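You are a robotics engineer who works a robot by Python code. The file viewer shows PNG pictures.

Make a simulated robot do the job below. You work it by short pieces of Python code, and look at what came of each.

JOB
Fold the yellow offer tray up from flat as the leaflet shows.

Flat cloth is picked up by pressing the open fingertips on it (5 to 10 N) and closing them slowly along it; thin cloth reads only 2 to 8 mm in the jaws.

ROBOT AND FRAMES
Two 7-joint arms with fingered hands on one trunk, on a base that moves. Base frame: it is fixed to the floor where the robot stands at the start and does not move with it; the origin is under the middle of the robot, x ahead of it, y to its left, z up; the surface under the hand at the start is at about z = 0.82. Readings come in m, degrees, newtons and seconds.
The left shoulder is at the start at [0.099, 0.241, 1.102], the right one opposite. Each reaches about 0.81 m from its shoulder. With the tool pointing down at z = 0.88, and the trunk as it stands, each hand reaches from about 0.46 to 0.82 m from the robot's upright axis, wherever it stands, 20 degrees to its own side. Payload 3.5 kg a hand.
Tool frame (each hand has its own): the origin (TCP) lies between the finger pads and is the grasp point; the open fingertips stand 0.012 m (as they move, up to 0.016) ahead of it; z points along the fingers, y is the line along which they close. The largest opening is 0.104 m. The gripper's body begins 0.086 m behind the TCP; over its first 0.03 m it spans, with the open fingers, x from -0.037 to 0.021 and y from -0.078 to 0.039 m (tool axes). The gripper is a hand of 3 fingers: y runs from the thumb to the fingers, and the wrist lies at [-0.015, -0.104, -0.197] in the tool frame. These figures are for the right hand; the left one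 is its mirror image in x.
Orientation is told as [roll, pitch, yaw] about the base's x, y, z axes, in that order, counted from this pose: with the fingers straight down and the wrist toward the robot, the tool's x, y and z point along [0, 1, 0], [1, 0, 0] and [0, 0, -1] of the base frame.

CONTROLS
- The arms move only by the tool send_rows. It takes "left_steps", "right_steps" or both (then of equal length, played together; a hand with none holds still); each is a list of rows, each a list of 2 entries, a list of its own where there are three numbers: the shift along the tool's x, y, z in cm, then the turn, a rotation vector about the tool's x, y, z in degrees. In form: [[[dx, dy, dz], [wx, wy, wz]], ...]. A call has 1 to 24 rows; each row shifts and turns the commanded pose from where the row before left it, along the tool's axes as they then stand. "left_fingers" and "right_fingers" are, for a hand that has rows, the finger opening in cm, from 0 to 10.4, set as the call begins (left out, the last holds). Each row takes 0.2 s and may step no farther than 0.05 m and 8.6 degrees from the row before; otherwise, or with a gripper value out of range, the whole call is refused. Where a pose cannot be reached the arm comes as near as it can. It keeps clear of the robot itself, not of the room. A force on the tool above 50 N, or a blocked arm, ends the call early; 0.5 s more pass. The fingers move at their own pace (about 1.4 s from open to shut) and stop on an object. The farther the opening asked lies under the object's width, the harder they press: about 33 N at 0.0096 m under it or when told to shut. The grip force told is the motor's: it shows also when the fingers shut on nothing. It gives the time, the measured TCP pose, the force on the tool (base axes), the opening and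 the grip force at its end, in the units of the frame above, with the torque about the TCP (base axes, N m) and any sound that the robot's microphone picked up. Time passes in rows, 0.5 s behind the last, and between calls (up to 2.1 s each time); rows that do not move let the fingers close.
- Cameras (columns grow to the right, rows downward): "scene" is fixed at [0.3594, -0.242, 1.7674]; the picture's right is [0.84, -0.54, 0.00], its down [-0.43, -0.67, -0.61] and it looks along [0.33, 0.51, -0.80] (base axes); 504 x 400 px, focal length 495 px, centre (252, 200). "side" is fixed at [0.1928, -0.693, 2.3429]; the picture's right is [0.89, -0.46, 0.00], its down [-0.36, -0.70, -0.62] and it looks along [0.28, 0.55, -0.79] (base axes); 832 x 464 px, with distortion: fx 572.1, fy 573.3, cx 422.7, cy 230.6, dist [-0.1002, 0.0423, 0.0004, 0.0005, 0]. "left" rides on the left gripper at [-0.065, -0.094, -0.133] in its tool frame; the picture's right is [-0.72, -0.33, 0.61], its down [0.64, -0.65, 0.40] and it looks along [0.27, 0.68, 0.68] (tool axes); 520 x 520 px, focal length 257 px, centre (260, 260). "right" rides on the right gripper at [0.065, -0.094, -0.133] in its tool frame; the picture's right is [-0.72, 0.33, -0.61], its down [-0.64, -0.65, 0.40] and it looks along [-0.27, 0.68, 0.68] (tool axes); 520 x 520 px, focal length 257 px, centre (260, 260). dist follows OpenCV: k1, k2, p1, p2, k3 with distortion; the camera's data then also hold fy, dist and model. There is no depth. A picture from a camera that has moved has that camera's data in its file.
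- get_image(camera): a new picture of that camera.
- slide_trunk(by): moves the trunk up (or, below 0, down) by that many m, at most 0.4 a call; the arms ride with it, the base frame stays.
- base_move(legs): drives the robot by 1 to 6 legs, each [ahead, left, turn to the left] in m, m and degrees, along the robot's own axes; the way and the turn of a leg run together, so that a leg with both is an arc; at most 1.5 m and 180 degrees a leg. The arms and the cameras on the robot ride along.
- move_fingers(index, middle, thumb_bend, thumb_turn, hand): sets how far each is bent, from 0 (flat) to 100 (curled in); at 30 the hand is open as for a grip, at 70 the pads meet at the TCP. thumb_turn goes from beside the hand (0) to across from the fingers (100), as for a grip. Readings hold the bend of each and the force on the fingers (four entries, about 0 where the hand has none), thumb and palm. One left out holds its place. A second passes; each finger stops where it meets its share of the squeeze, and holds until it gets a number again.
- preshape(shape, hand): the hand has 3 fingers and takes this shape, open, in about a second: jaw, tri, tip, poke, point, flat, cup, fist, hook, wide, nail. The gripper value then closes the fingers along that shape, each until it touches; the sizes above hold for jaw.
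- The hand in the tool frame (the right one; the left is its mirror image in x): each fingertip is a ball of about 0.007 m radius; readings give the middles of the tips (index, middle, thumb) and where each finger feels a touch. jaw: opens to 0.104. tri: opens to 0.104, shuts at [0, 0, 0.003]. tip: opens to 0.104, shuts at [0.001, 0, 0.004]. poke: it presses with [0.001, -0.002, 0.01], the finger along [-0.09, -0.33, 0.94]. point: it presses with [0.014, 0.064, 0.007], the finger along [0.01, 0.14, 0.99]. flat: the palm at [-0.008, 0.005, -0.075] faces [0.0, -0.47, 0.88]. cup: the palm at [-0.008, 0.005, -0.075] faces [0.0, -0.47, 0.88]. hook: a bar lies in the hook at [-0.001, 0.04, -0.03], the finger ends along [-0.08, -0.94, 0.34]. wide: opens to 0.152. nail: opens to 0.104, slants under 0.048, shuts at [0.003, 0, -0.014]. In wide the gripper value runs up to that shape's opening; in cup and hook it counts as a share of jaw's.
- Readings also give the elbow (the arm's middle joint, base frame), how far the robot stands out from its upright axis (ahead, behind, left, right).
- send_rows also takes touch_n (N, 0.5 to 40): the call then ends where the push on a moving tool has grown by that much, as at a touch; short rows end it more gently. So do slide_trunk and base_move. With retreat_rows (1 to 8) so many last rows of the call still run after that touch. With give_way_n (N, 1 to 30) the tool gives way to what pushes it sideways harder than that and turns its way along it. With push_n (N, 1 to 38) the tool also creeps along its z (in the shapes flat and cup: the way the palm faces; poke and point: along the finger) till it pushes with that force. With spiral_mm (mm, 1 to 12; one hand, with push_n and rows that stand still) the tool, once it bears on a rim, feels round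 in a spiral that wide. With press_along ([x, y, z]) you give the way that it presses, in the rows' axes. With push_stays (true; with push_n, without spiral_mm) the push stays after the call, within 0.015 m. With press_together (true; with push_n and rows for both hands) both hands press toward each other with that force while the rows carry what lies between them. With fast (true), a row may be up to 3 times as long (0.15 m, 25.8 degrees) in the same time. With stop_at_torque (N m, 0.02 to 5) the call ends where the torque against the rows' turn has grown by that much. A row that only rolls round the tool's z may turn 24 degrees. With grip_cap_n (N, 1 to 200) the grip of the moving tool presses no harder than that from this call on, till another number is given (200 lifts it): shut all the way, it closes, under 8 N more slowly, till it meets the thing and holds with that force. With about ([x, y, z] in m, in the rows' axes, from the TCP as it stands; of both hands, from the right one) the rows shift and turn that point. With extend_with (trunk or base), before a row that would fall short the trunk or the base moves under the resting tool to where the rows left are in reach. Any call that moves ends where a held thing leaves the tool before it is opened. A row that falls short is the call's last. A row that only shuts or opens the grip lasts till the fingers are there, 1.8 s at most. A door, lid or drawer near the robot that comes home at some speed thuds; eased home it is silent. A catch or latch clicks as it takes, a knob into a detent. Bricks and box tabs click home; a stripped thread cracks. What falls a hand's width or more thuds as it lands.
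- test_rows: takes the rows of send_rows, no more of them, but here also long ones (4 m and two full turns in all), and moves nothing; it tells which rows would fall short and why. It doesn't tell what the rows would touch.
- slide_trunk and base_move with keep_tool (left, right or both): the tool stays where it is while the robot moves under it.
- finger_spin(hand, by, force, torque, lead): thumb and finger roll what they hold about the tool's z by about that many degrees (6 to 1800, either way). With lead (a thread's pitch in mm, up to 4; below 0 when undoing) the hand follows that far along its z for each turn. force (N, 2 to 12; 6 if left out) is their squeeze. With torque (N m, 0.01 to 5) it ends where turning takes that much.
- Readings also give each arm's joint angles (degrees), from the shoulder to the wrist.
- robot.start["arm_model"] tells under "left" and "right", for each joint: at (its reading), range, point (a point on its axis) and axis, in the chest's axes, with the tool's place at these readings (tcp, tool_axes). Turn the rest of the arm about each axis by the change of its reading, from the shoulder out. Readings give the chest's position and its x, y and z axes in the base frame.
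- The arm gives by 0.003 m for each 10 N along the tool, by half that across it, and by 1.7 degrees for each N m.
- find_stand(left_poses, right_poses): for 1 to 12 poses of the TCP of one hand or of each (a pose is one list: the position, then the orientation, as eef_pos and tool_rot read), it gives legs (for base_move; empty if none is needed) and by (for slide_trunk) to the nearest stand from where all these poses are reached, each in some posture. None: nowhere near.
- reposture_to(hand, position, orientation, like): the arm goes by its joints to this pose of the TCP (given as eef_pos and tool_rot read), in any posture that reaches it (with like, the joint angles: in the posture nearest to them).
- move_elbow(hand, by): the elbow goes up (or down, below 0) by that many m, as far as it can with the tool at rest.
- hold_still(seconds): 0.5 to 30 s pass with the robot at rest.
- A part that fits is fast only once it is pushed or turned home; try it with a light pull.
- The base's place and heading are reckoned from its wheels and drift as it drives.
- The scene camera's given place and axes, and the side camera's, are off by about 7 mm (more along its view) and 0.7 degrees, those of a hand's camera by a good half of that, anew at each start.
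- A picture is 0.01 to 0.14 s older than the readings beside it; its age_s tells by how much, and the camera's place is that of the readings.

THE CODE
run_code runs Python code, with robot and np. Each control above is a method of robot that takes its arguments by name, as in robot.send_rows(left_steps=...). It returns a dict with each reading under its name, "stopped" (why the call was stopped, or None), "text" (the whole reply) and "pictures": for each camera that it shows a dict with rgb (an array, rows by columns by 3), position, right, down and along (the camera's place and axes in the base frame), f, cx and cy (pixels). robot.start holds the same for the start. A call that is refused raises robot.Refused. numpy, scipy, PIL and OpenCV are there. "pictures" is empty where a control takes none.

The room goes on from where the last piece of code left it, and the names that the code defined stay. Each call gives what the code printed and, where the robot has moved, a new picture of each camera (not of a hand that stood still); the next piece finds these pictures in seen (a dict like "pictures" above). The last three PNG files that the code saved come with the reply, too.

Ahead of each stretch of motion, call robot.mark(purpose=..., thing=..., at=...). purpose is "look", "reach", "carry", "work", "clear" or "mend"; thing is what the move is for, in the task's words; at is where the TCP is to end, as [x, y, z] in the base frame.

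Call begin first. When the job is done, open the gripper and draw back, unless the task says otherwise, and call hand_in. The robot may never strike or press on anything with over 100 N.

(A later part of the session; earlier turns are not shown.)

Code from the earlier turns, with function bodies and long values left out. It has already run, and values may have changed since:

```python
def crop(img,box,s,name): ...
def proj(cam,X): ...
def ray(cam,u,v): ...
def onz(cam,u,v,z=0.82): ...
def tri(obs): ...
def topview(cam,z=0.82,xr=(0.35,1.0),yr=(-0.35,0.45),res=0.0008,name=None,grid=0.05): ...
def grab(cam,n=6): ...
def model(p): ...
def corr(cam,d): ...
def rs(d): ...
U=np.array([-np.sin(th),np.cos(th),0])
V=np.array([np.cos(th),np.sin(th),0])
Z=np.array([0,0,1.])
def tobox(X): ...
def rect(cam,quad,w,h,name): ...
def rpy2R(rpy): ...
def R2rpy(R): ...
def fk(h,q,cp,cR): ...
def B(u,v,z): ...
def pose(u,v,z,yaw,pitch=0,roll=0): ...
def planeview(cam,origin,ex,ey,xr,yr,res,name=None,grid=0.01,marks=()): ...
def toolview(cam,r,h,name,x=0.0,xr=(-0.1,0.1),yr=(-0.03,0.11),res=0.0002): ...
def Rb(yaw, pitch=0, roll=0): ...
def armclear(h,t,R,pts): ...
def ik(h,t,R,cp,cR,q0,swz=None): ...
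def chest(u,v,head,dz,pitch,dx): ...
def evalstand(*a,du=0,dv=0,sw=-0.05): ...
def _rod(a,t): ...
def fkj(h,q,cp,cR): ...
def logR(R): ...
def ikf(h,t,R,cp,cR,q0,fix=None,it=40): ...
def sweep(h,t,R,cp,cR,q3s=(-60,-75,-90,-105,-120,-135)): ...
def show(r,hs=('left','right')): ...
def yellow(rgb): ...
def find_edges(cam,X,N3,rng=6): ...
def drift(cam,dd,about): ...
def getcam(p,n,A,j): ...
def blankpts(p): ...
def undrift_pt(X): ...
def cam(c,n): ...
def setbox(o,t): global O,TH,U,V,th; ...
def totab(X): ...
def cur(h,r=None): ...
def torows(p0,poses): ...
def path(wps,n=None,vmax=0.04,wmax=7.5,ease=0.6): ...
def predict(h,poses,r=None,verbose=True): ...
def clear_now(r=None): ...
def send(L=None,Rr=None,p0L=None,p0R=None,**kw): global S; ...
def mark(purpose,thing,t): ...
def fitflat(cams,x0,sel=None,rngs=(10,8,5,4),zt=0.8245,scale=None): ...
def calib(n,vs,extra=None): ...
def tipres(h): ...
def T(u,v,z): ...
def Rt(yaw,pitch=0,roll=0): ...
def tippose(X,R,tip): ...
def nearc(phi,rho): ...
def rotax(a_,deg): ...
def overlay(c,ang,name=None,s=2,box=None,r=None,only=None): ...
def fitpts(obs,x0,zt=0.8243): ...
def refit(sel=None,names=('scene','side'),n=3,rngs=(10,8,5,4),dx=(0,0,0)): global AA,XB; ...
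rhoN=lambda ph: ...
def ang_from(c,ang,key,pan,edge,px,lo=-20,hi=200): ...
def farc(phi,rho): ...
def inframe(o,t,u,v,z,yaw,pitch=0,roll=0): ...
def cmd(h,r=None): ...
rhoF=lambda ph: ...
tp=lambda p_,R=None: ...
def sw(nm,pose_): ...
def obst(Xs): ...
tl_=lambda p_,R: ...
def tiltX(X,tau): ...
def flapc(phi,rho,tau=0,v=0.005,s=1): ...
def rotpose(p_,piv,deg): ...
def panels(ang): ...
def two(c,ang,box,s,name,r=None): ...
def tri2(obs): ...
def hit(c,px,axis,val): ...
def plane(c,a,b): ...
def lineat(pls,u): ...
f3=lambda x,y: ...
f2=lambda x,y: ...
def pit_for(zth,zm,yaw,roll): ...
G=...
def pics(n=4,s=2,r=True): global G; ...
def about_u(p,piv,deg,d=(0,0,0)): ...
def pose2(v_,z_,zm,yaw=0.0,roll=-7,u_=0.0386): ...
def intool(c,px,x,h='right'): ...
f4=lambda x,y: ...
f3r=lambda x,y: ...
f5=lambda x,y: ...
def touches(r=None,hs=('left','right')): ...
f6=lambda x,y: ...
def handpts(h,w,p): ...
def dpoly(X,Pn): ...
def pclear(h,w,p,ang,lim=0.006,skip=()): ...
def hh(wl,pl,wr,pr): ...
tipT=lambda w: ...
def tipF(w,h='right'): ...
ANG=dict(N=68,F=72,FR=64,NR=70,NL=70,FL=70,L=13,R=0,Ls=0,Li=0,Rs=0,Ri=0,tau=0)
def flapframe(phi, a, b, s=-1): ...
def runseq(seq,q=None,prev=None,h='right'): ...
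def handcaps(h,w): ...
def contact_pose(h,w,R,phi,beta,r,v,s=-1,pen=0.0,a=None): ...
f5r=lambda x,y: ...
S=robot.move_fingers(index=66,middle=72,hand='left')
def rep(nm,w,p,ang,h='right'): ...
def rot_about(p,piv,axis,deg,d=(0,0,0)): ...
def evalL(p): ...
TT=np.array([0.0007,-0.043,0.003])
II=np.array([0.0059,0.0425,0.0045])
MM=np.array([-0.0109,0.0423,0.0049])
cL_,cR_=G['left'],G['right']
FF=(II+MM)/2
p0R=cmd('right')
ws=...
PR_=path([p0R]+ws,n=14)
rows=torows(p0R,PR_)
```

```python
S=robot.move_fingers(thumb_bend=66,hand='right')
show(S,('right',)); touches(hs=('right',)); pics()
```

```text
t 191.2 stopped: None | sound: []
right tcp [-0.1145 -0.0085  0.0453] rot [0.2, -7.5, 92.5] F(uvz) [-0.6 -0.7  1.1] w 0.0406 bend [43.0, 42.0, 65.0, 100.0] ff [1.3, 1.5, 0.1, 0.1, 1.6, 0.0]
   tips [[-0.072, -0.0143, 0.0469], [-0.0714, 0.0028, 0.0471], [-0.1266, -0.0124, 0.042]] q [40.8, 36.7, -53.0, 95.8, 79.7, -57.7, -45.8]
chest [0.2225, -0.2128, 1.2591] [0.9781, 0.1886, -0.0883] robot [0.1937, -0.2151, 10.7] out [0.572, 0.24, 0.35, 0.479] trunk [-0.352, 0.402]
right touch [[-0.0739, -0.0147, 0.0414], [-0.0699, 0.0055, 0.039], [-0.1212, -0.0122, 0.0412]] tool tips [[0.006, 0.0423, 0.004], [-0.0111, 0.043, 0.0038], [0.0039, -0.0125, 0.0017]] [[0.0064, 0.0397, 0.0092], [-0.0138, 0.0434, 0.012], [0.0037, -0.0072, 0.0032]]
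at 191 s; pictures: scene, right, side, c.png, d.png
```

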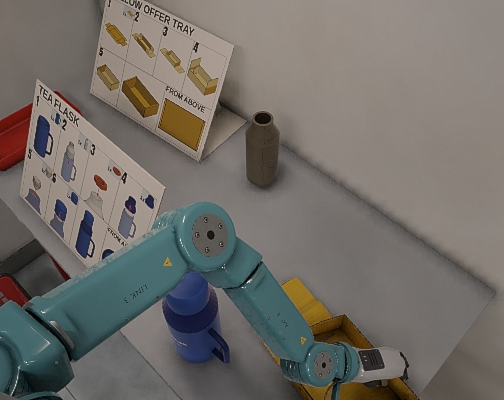

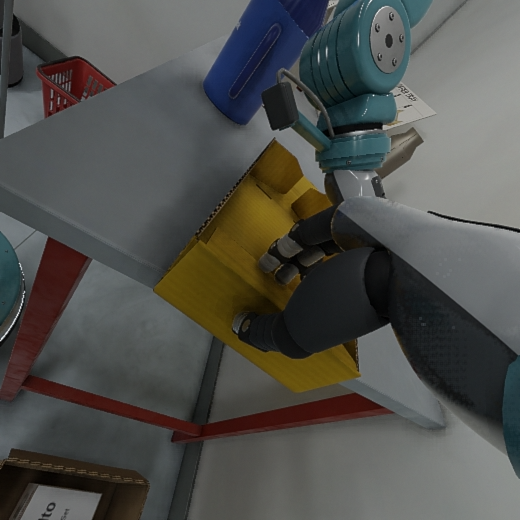

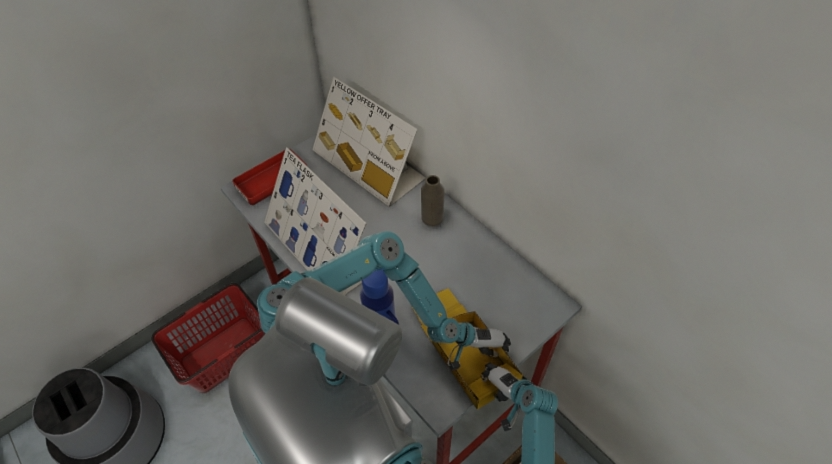

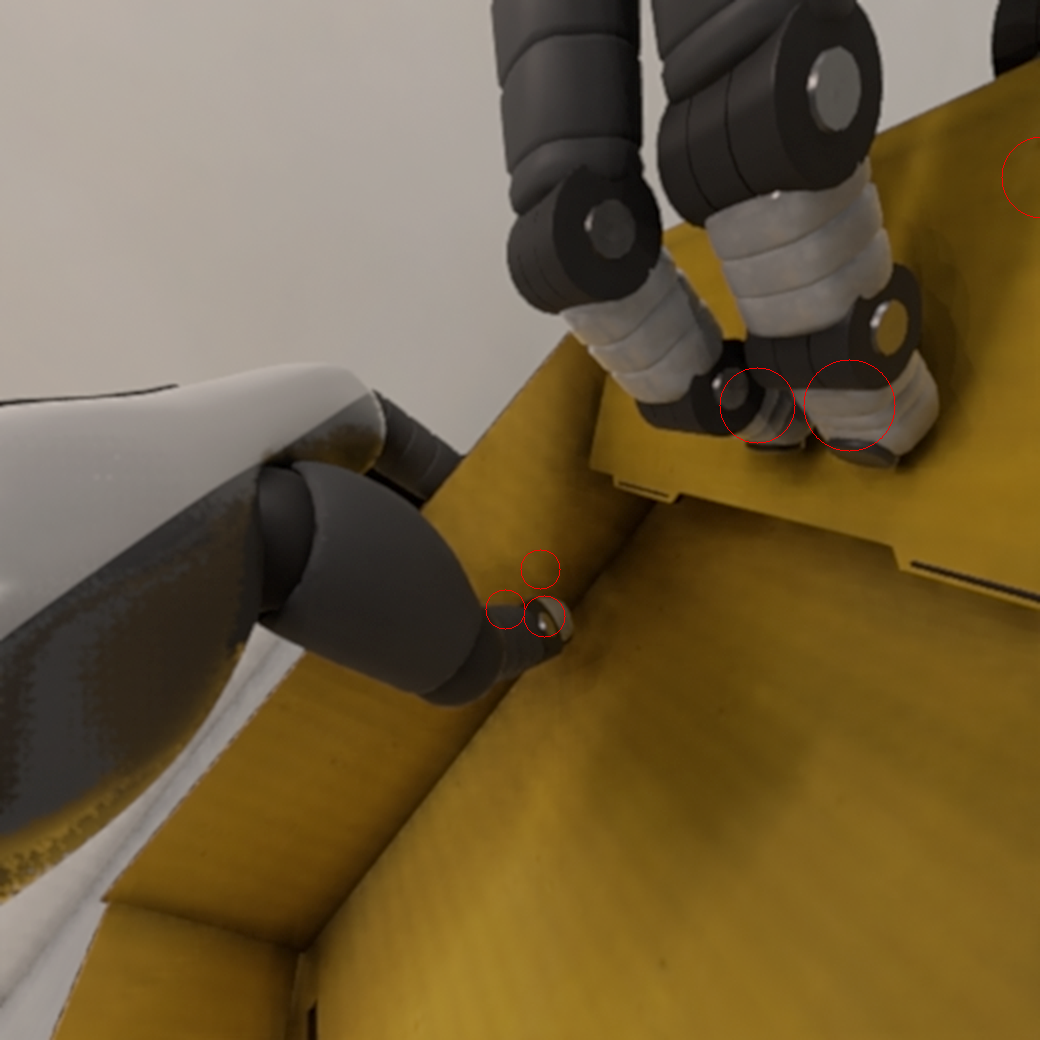

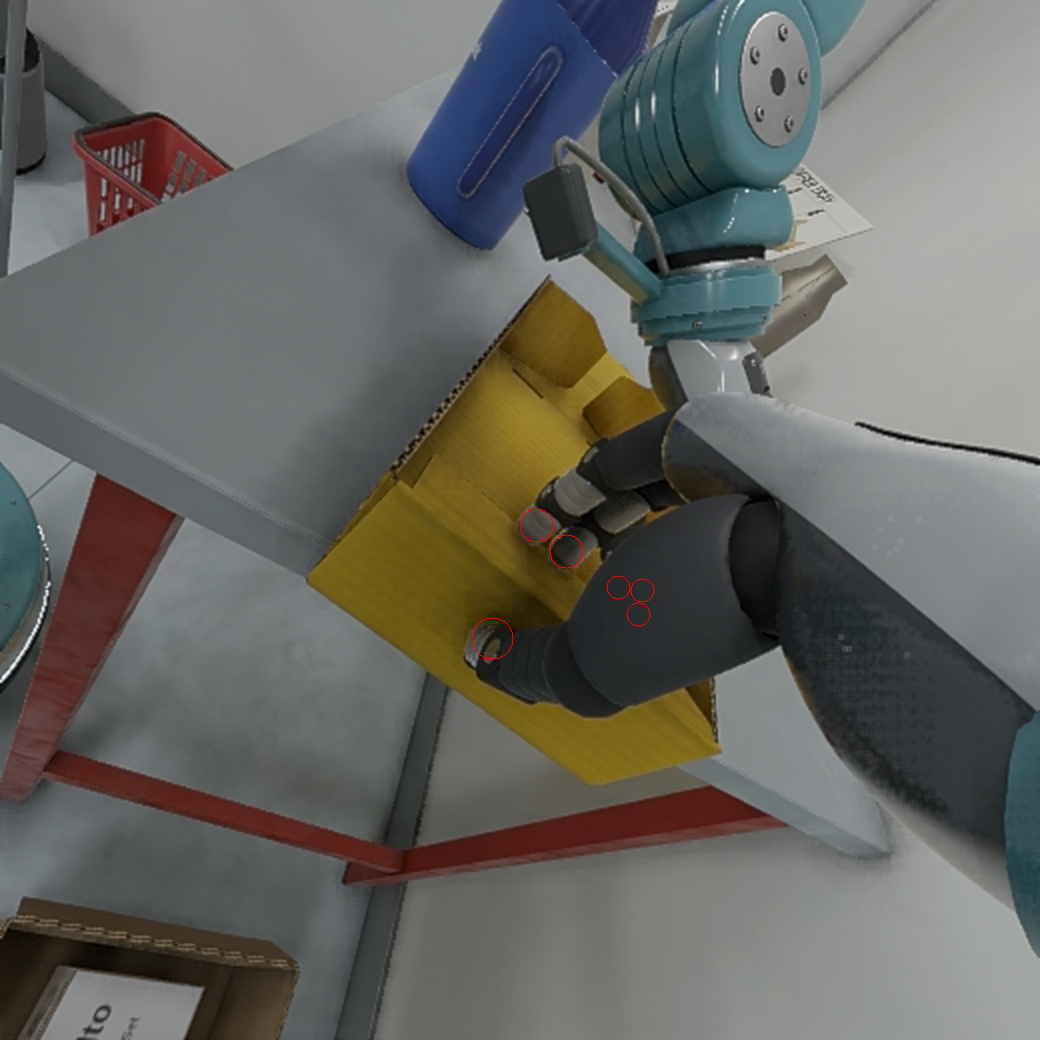

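```python
p0R=cur('right')
PR_=path([p0R,(p0R[0]-0.011*Z-0.0007*U,p0R[1])],n=3)
mark('work','right inner wall of the tray',PR_[-1][0])
send(Rr=PR_,p0R=p0R)
show(S,('right',))
S=robot.move_fingers(index=76,middle=76,hand='right')
show(S); touches(); print(S['right_grasp_force'],[l for l in S['text'].split('\n') if 'sound' in l or 'click' in l]); pics()
```

```text
t 192.3 stopped: None | sound: []
right tcp [-0.1155 -0.0077  0.0368] rot [0.1, -7.6, 92.4] F(uvz) [-1.3 -0.1  3.9] w 0.0393 bend [43.0, 43.0, 69.0, 100.0] ff [1.5, 1.5, 0.0, 0.0, 1.7, 0.0]
   tips [[-0.073, -0.0134, 0.0384], [-0.073, 0.0039, 0.0386], [-0.1263, -0.0066, 0.0312]] q [40.1, 36.4, -53.1, 94.6, 79.8, -56.9, -47.2]
chest [0.2224, -0.2129, 1.2591] [0.9781, 0.1887, -0.0882] robot [0.1937, -0.2151, 10.7] out [0.572, 0.24, 0.35, 0.478] trunk [-0.352, 0.402]
t 193.6 stopped: None | sound: []
left tcp [-0.0146  0.0746  0.0135] rot [-0.1, -18.1, -18.8] F(uvz) [ 1.2  0.6 13.5] w 0.0054 bend [66.0, 72.0, 65.0, 100.0] ff [0.7, 1.6, 0.0, 0.0, 16.3, 0.0]
   tips [[-0.0248, 0.0842, 0.0133], [-0.0057, 0.0824, 0.0129], [-0.0142, 0.0677, 0.0104]] q [85.8, 11.0, -132.8, 86.1, -4.1, -40.8, 120.3]
right tcp [-0.114  -0.0083  0.0349] rot [0.2, -7.5, 92.4] F(uvz) [2.6 0.7 1.2] w 0.0308 bend [52.0, 52.0, 67.0, 100.0] ff [1.3, 1.1, 0.0, 0.0, 0.1, 0.0]
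   tips [[-0.0835, -0.0151, 0.0335], [-0.0841, 0.0028, 0.0336], [-0.1296, -0.0069, 0.0284]] q [40.1, 36.2, -53.2, 94.5, 79.6, -56.9, -47.1]
chest [0.2225, -0.2124, 1.2591] [0.9781, 0.1887, -0.0884] robot [0.1937, -0.2151, 10.7] out [0.571, 0.24, 0.35, 0.477] trunk [-0.352, 0.402]
left touch [[-0.0287, 0.0772, 0.0638], [-0.0056, 0.0769, 0.0135], [-0.0172, 0.0693, 0.0037]] tool tips [[-0.006, 0.012, 0.0041], [0.0111, 0.0036, 0.0018], [-0.0022, -0.0072, 0.0009]] [[-0.0123, 0.0228, -0.0454], [0.0092, -0.0011, -0.0004], [-0.0044, -0.0069, 0.0081]]
right touch [[-0.0886, -0.0143, 0.0304], [-0.0878, 0.0036, 0.0296], None] tool tips [[0.0069, 0.03, 0.0054], [-0.011, 0.0295, 0.0052], [-0.0015, -0.0163, 0.0044]] [[0.0061, 0.0246, 0.0078], [-0.0118, 0.0254, 0.0086], None]
0.7 []
at 194 s; pictures: scene, right, side, c.png, d.png
```

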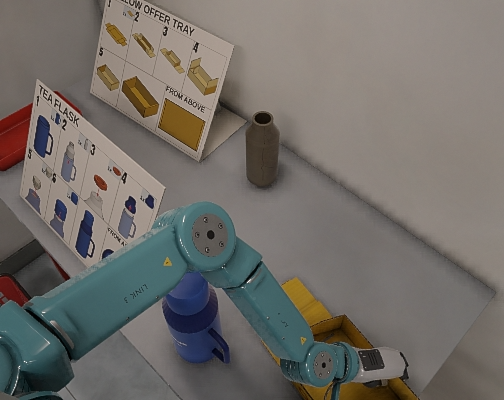

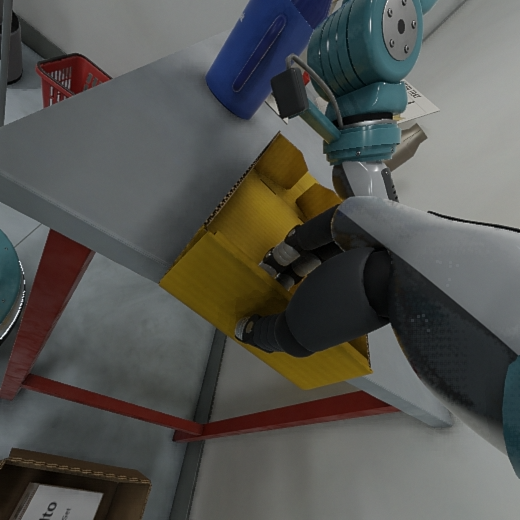

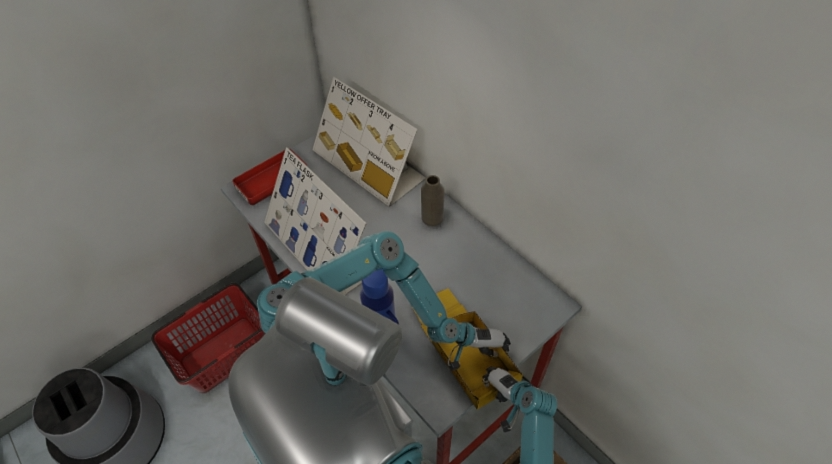

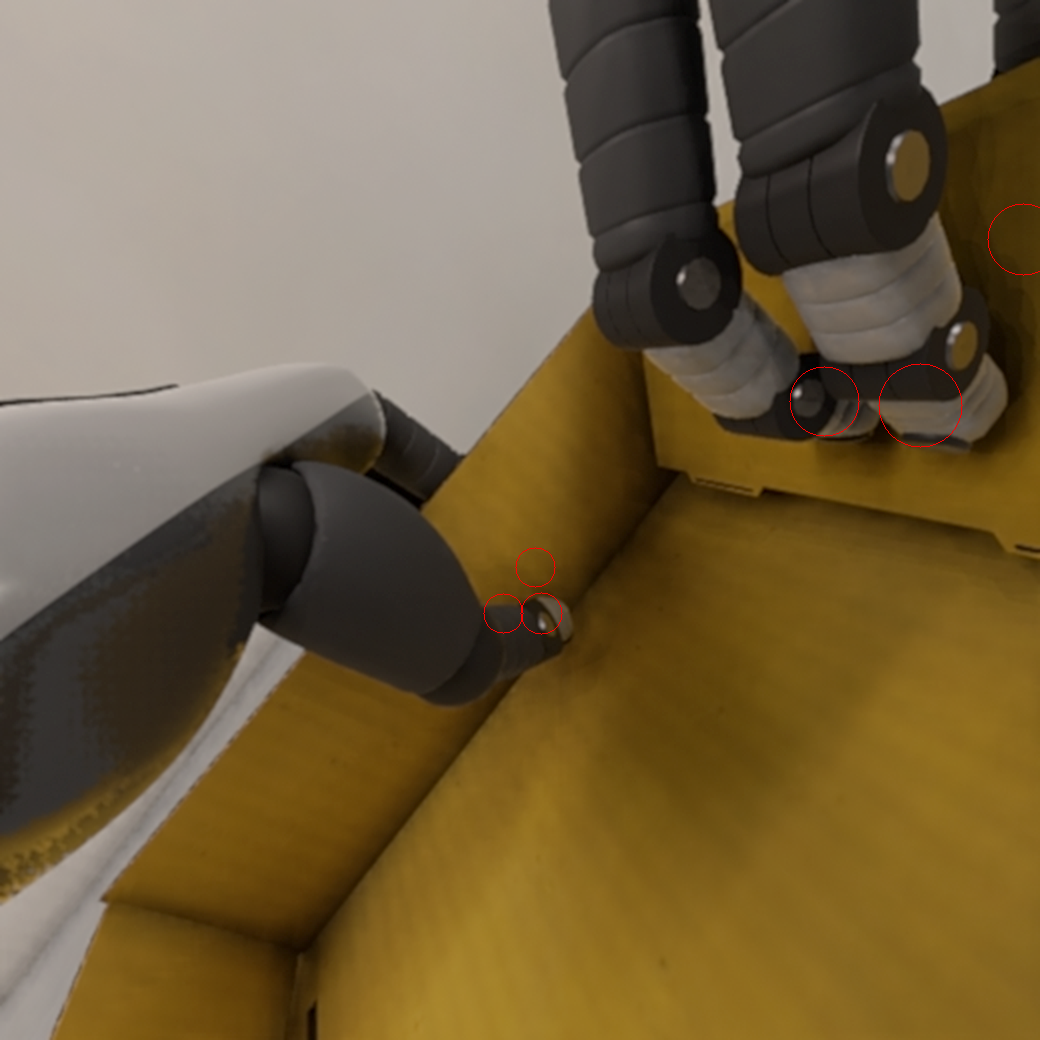

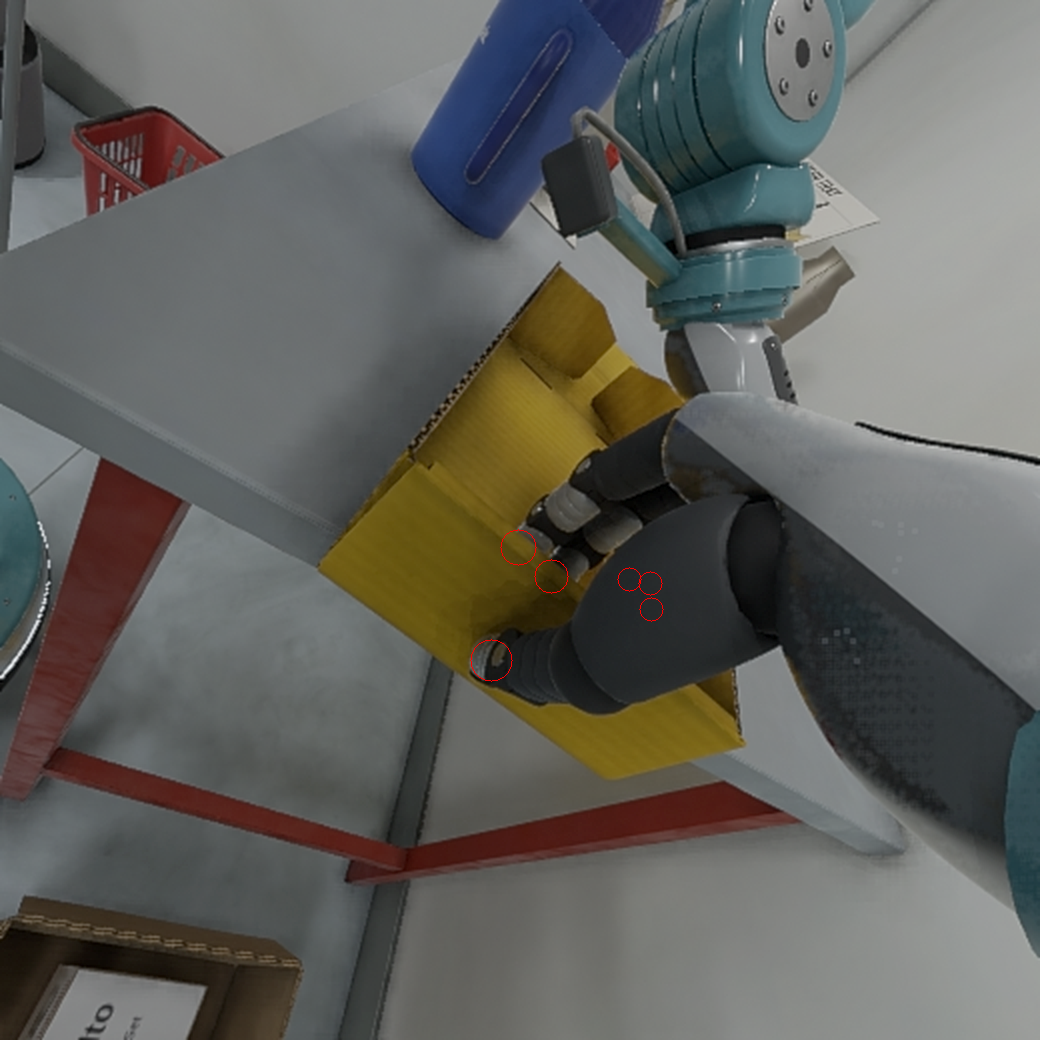

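```python
Zr=[[0,0,0],[0,0,0]]
mark('work','right inner wall of the tray',S['right_eef_pos'])
S=robot.send_rows(right_steps=[Zr,Zr,Zr],right_fingers=0,grip_cap_n=22)
show(S); touches(); print(S['right_grasp_force'],[l for l in S['text'].split('\n') if 'sound' in l or 'click' in l]); pics()
```

```text
t 194.9 stopped: None | sound: []
left tcp [-0.0142  0.0745  0.0133] rot [0.1, -18.1, -19.1] F(uvz) [ 2.1  0.8 14.2] w 0.0033 bend [69.0, 72.0, 65.0, 100.0] ff [1.7, 3.5, 0.1, 0.0, 20.1, 0.0]
   tips [[-0.0236, 0.0815, 0.0137], [-0.0039, 0.0819, 0.0139], [-0.0127, 0.0674, 0.0098]] q [85.8, 10.9, -132.9, 86.1, -4.0, -40.8, 120.3]
right tcp [-0.1176 -0.0094  0.0333] rot [0.3, -7.1, 92.3] F(uvz) [-3.9 -0.1  0.2] w 0.0167 bend [58.0, 57.0, 73.0, 100.0] ff [5.6, 1.0, 0.0, 0.1, 11.2, 0.0]
   tips [[-0.0943, -0.0148, 0.0323], [-0.094, 0.0018, 0.0332], [-0.126, -0.0088, 0.0298]] q [40.0, 36.4, -53.3, 94.4, 79.4, -57.0, -47.1]
chest [0.2226, -0.2133, 1.2591] [0.9781, 0.1886, -0.0883] robot [0.1937, -0.2151, 10.7] out [0.572, 0.24, 0.349, 0.479] trunk [-0.352, 0.402]
left touch [[-0.0235, 0.076, 0.014], [-0.0043, 0.0758, 0.0136], [-0.0148, 0.0682, 0.0042]] tool tips [[-0.0061, 0.0097, 0.0027], [0.0123, 0.0031, 0.0004], [-0.0013, -0.0078, 0.0011]] [[-0.0081, 0.0049, 0.0009], [0.0096, -0.0022, -0.001], [-0.0029, -0.0081, 0.0069]]
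right touch [[-0.0988, -0.0155, 0.0313], [-0.0994, 0.0018, 0.0315], [-0.12, -0.0092, 0.0287]] tool tips [[0.0056, 0.023, 0.0039], [-0.011, 0.0235, 0.003], [-0.0007, -0.0087, 0.0024]] [[0.0062, 0.0184, 0.0043], [-0.0111, 0.018, 0.004], [-0.0002, -0.0029, 0.0043]]
13.7 []
at 195 s; pictures: scene, right, side, c.png, d.png
```

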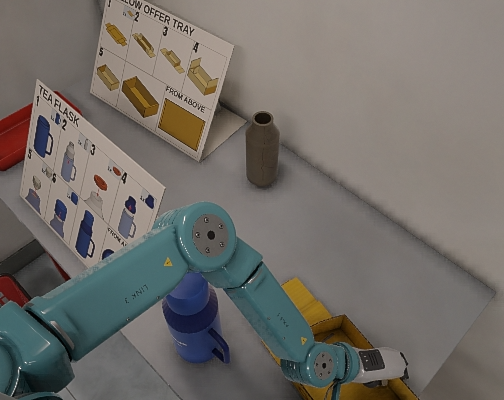

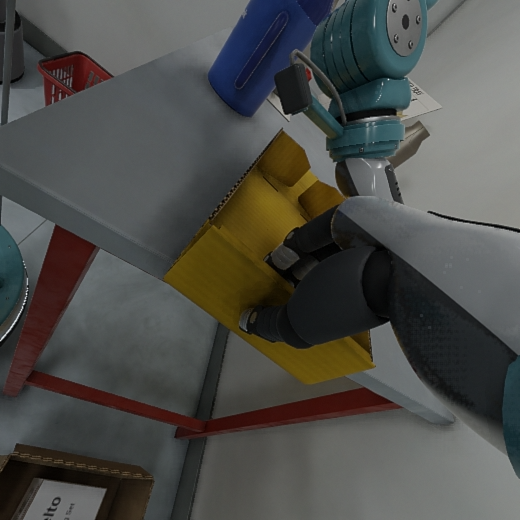

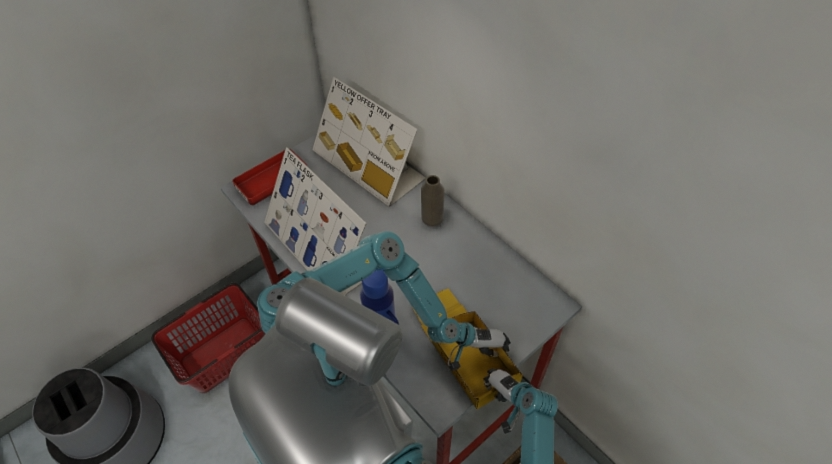

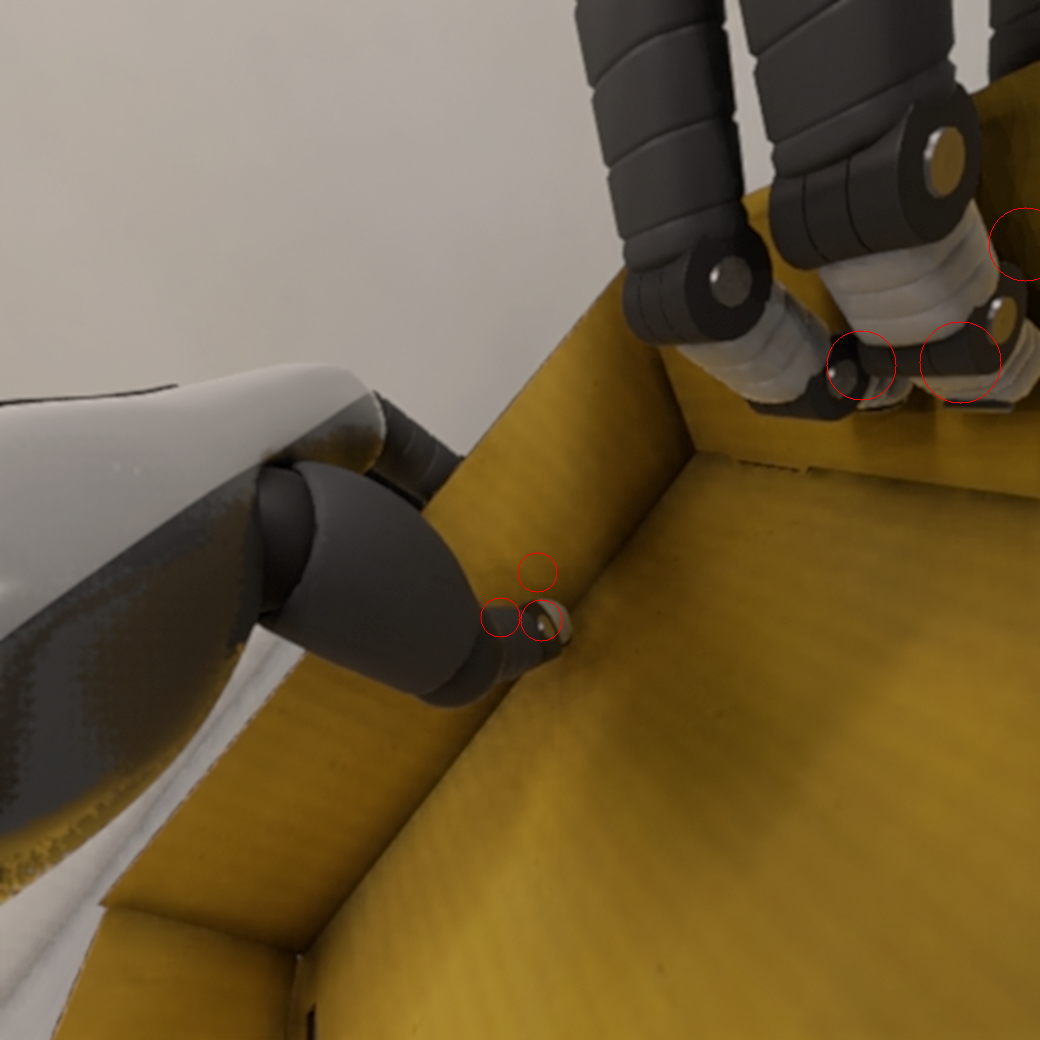

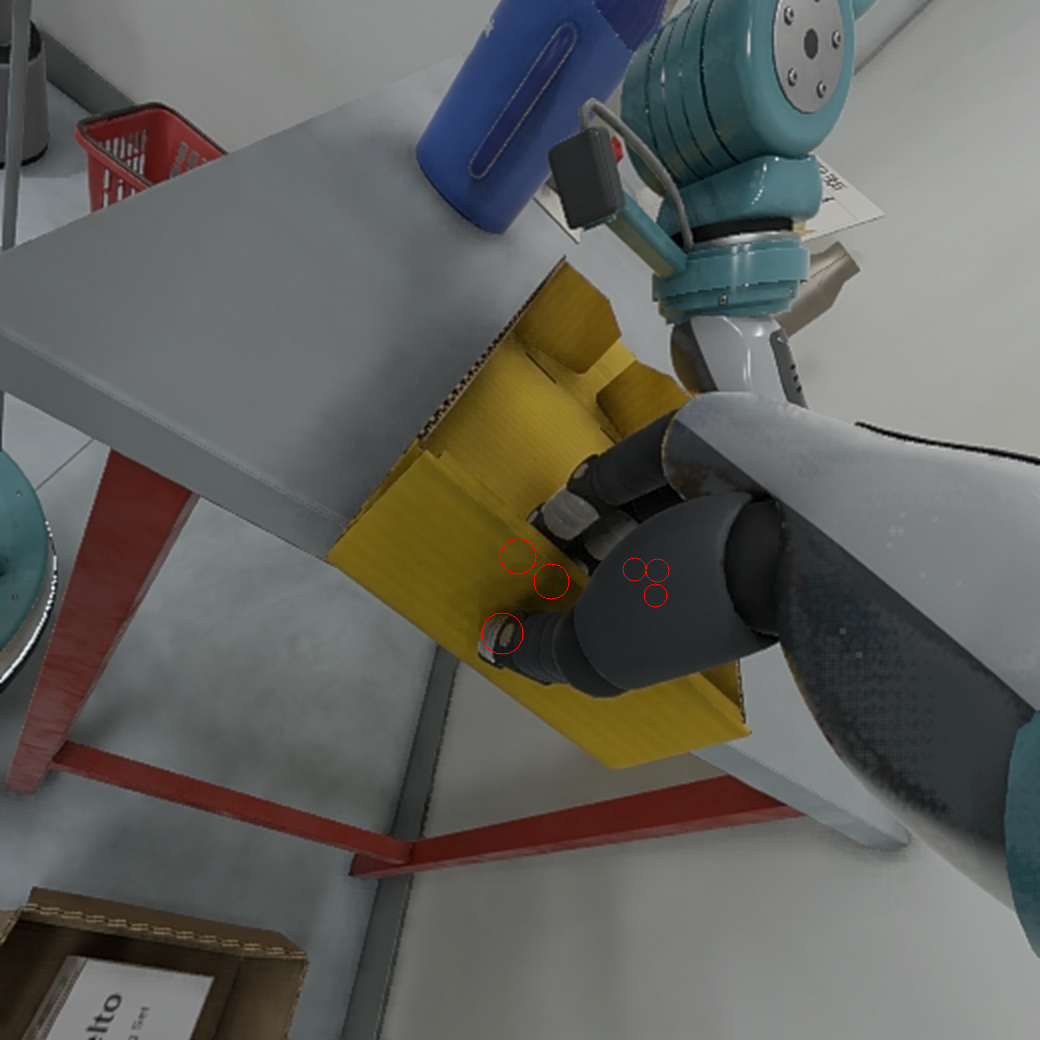

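```python
S=robot.send_rows(right_steps=[Zr]*6,right_fingers=0,grip_cap_n=33)
show(S); touches(); print(S['right_grasp_force'],[l for l in S['text'].split('\n') if 'sound' in l or 'click' in l]); pics()
```

```text
t 196.6 stopped: None | sound: []
left tcp [-0.0144  0.0748  0.0124] rot [-0.1, -18.1, -18.9] F(uvz) [ 1.3  0.9 14.5] w 0.0072 bend [64.0, 72.0, 65.0, 100.0] ff [2.1, 4.0, 0.0, 0.0, 17.9, 0.0]
   tips [[-0.0257, 0.0847, 0.0115], [-0.0052, 0.0809, 0.0123], [-0.013, 0.0678, 0.0089]] q [85.8, 11.1, -132.8, 86.2, -4.1, -40.8, 120.3]
right tcp [-0.1178 -0.0098  0.0332] rot [0.3, -7.1, 92.3] F(uvz) [-5.3 -1.3  0.4] w 0.0159 bend [59.0, 58.0, 73.0, 100.0] ff [12.4, 4.5, 0.0, 0.1, 22.3, 0.0]
   tips [[-0.0959, -0.0153, 0.0329], [-0.0947, 0.0014, 0.0327], [-0.124, -0.0087, 0.0294]] q [40.0, 36.5, -53.3, 94.5, 79.5, -57.0, -47.1]
chest [0.2226, -0.2134, 1.2591] [0.9781, 0.1887, -0.0883] robot [0.1937, -0.2151, 10.7] out [0.572, 0.24, 0.35, 0.479] trunk [-0.352, 0.402]
left touch [[-0.0283, 0.0775, 0.0609], [-0.0054, 0.0778, 0.0123], [-0.0166, 0.0694, 0.0023]] tool tips [[-0.0069, 0.0124, 0.005], [0.0108, 0.0021, 0.0008], [-0.0013, -0.0078, 0.0011]] [[-0.012, 0.0223, -0.0437], [0.0094, -0.0006, -0.0001], [-0.0041, -0.0072, 0.0083]]
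right touch [[-0.0997, -0.0157, 0.0313], [-0.1003, 0.0015, 0.0312], [-0.1195, -0.009, 0.0293]] tool tips [[0.0056, 0.0217, 0.003], [-0.011, 0.023, 0.0033], [-0.0012, -0.0066, 0.003]] [[0.006, 0.0177, 0.0042], [-0.0112, 0.0172, 0.0041], [-0.0008, -0.0021, 0.0037]]
26.9 []
at 197 s; pictures: scene, left, side, c.png, d.png
```

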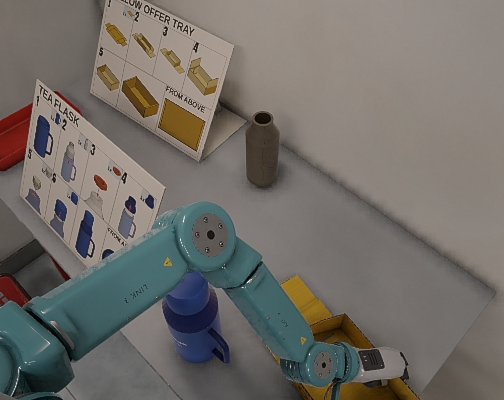

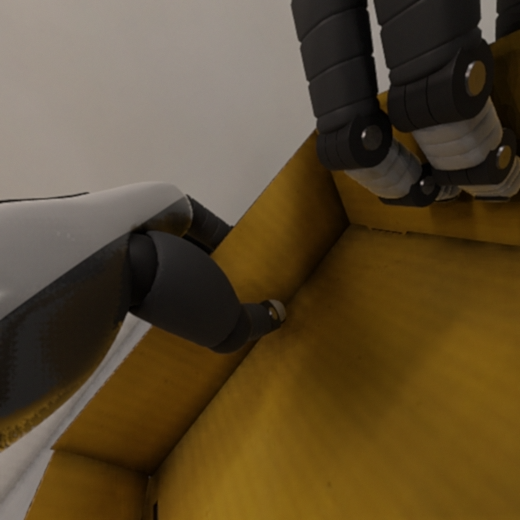

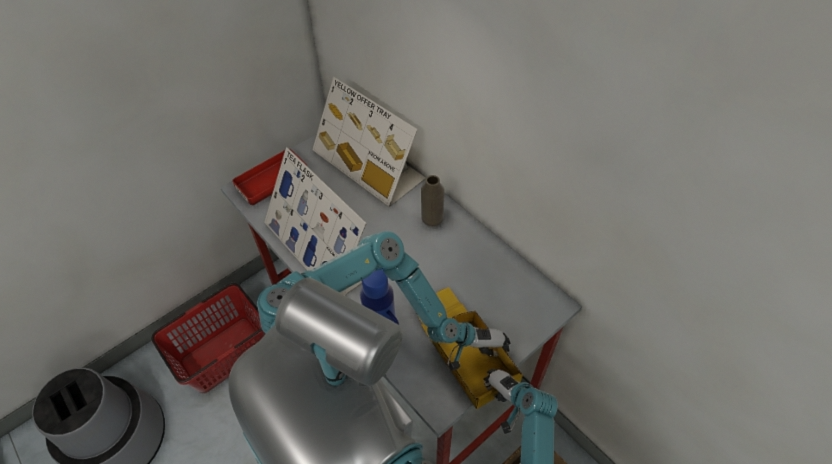

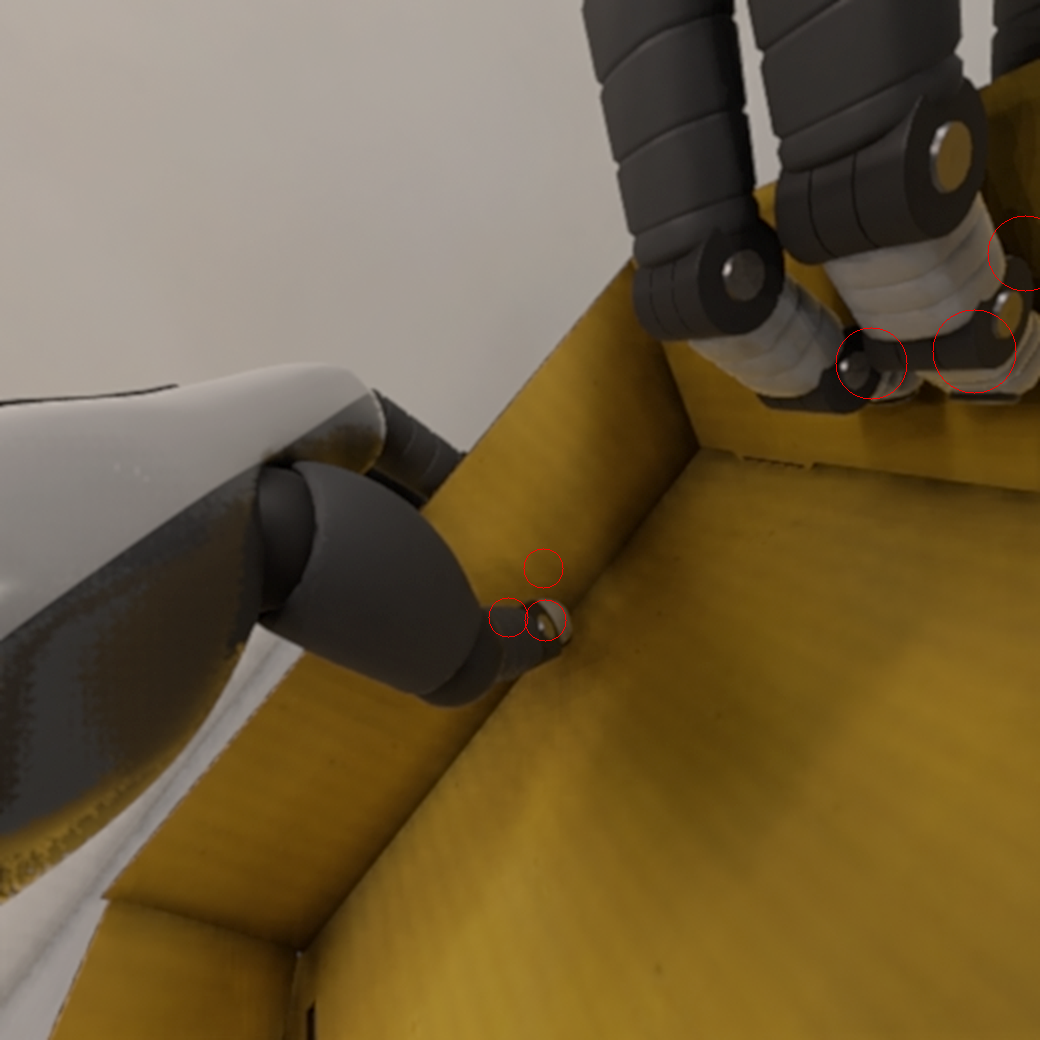

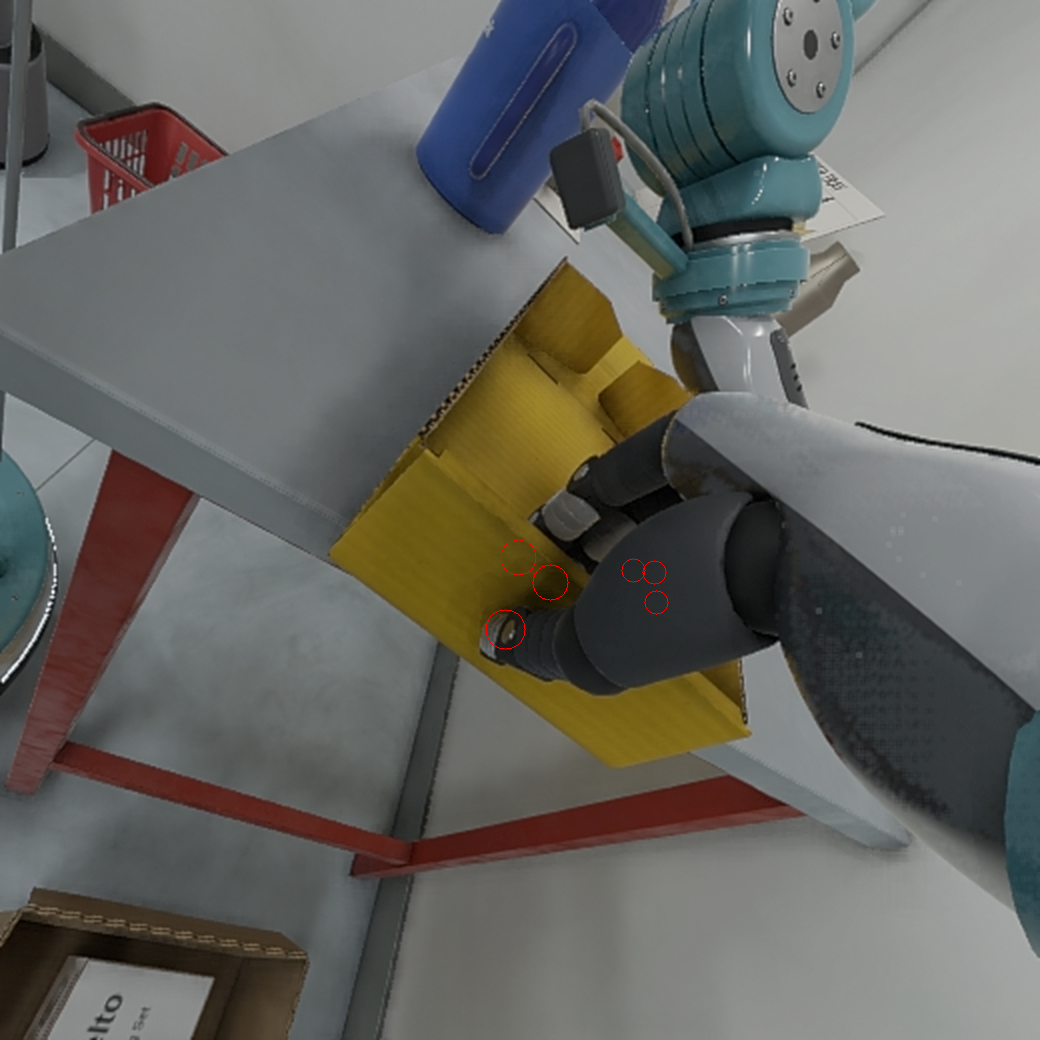

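```python
cL_=G['left']
print('edge',np.round(hit(cL_,f2(700,447),2,0.005),4),'tab',np.round(hit(cL_,f2(740,459),2,0.0025),4),np.round(hit(cL_,f2(810,470),2,0.0025),4))
p0R=cur('right'); piv=B(-0.121,-0.009,0.0293)
PR_=[rot_about(p0R,piv,V,s_*7,d=(-0.002*s_,0,0)) for s_ in (0.15,0.35,0.6,0.85,1)]
FT=np.array([-0.003,0.022,0.003])
print(np.round(tobox(p0R[0]+p0R[1]@FT),4),np.round(tobox(PR_[-1][0]+PR_[-1][1]@FT),4))
```

```text
edge [-0.089  0.066  0.005] tab [-0.0884  0.0498  0.0025] [-0.0883  0.0256  0.0025]
[-0.0956 -0.0067  0.0329] [-0.0983 -0.0067  0.036 ]
at 197 s; pictures: none, as the robot has not moved
```

```python
PR_=[rot_about(p0R,piv,V,s_*8,d=(-0.0025*s_,0,0)) for s_ in (0.12,0.3,0.5,0.7,0.88,1,1,1)]
mark('work','right inner wall of the tray',PR_[-1][0])
send(Rr=PR_,p0R=p0R)
def snd(): print('grip',S['right_grasp_force'],S['left_grasp_force'],[l for l in S['text'].split('\n') if 'sound' in l.lower() or 'click' in l.lower() or 'heard' in l.lower()])
show(S); touches(); snd(); pics()
```

```text
t 198.7 stopped: None | sound: []
left tcp [-0.013   0.0744  0.0133] rot [0.0, -18.1, -18.8] F(uvz) [ 2.9  2.4 13.8] w 0.0073 bend [64.0, 72.0, 65.0, 100.0] ff [2.3, 4.2, 0.0, 0.0, 18.7, 0.1]
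   tips [[-0.0244, 0.0843, 0.0124], [-0.0047, 0.0815, 0.0139], [-0.0117, 0.0674, 0.0098]] q [85.8, 11.1, -132.9, 86.2, -4.1, -40.8, 120.3]
right tcp [-0.1227 -0.0081  0.0321] rot [0.3, -14.5, 92.6] F(uvz) [-5.5 -3.3  0.6] w 0.0125 bend [63.0, 62.0, 70.0, 100.0] ff [16.8, 5.4, 0.0, 0.0, 28.5, 0.0]
   tips [[-0.1041, -0.0153, 0.0329], [-0.1044, 0.0027, 0.0353], [-0.1225, -0.0081, 0.0296]] q [35.6, 37.6, -49.0, 92.0, 88.9, -53.7, -58.4]
chest [0.2226, -0.2133, 1.2591] [0.9781, 0.1887, -0.0883] robot [0.1937, -0.2151, 10.7] out [0.572, 0.24, 0.35, 0.486] trunk [-0.352, 0.402]
left touch [[-0.027, 0.0776, 0.0617], [-0.005, 0.0762, 0.0144], [-0.0154, 0.0687, 0.0024]] tool tips [[-0.0069, 0.0124, 0.005], [0.0104, 0.0035, 0.0005], [-0.0013, -0.0078, 0.0011]] [[-0.0118, 0.0227, -0.0435], [0.0081, -0.0009, -0.0015], [-0.0043, -0.0076, 0.009]]
right touch [[-0.1085, -0.0151, 0.0339], [-0.1084, 0.0028, 0.0346], [-0.1186, -0.0078, 0.0302]] tool tips [[0.0072, 0.0182, 0.0039], [-0.0108, 0.0186, 0.0014], [-0.0001, -0.0004, 0.0025]] [[0.007, 0.0142, 0.0019], [-0.0109, 0.0145, 0.0011], [-0.0004, 0.0035, 0.0029]]
grip 33.5 12.6 []
at 199 s; pictures: scene, right, side, c.png, d.png
```

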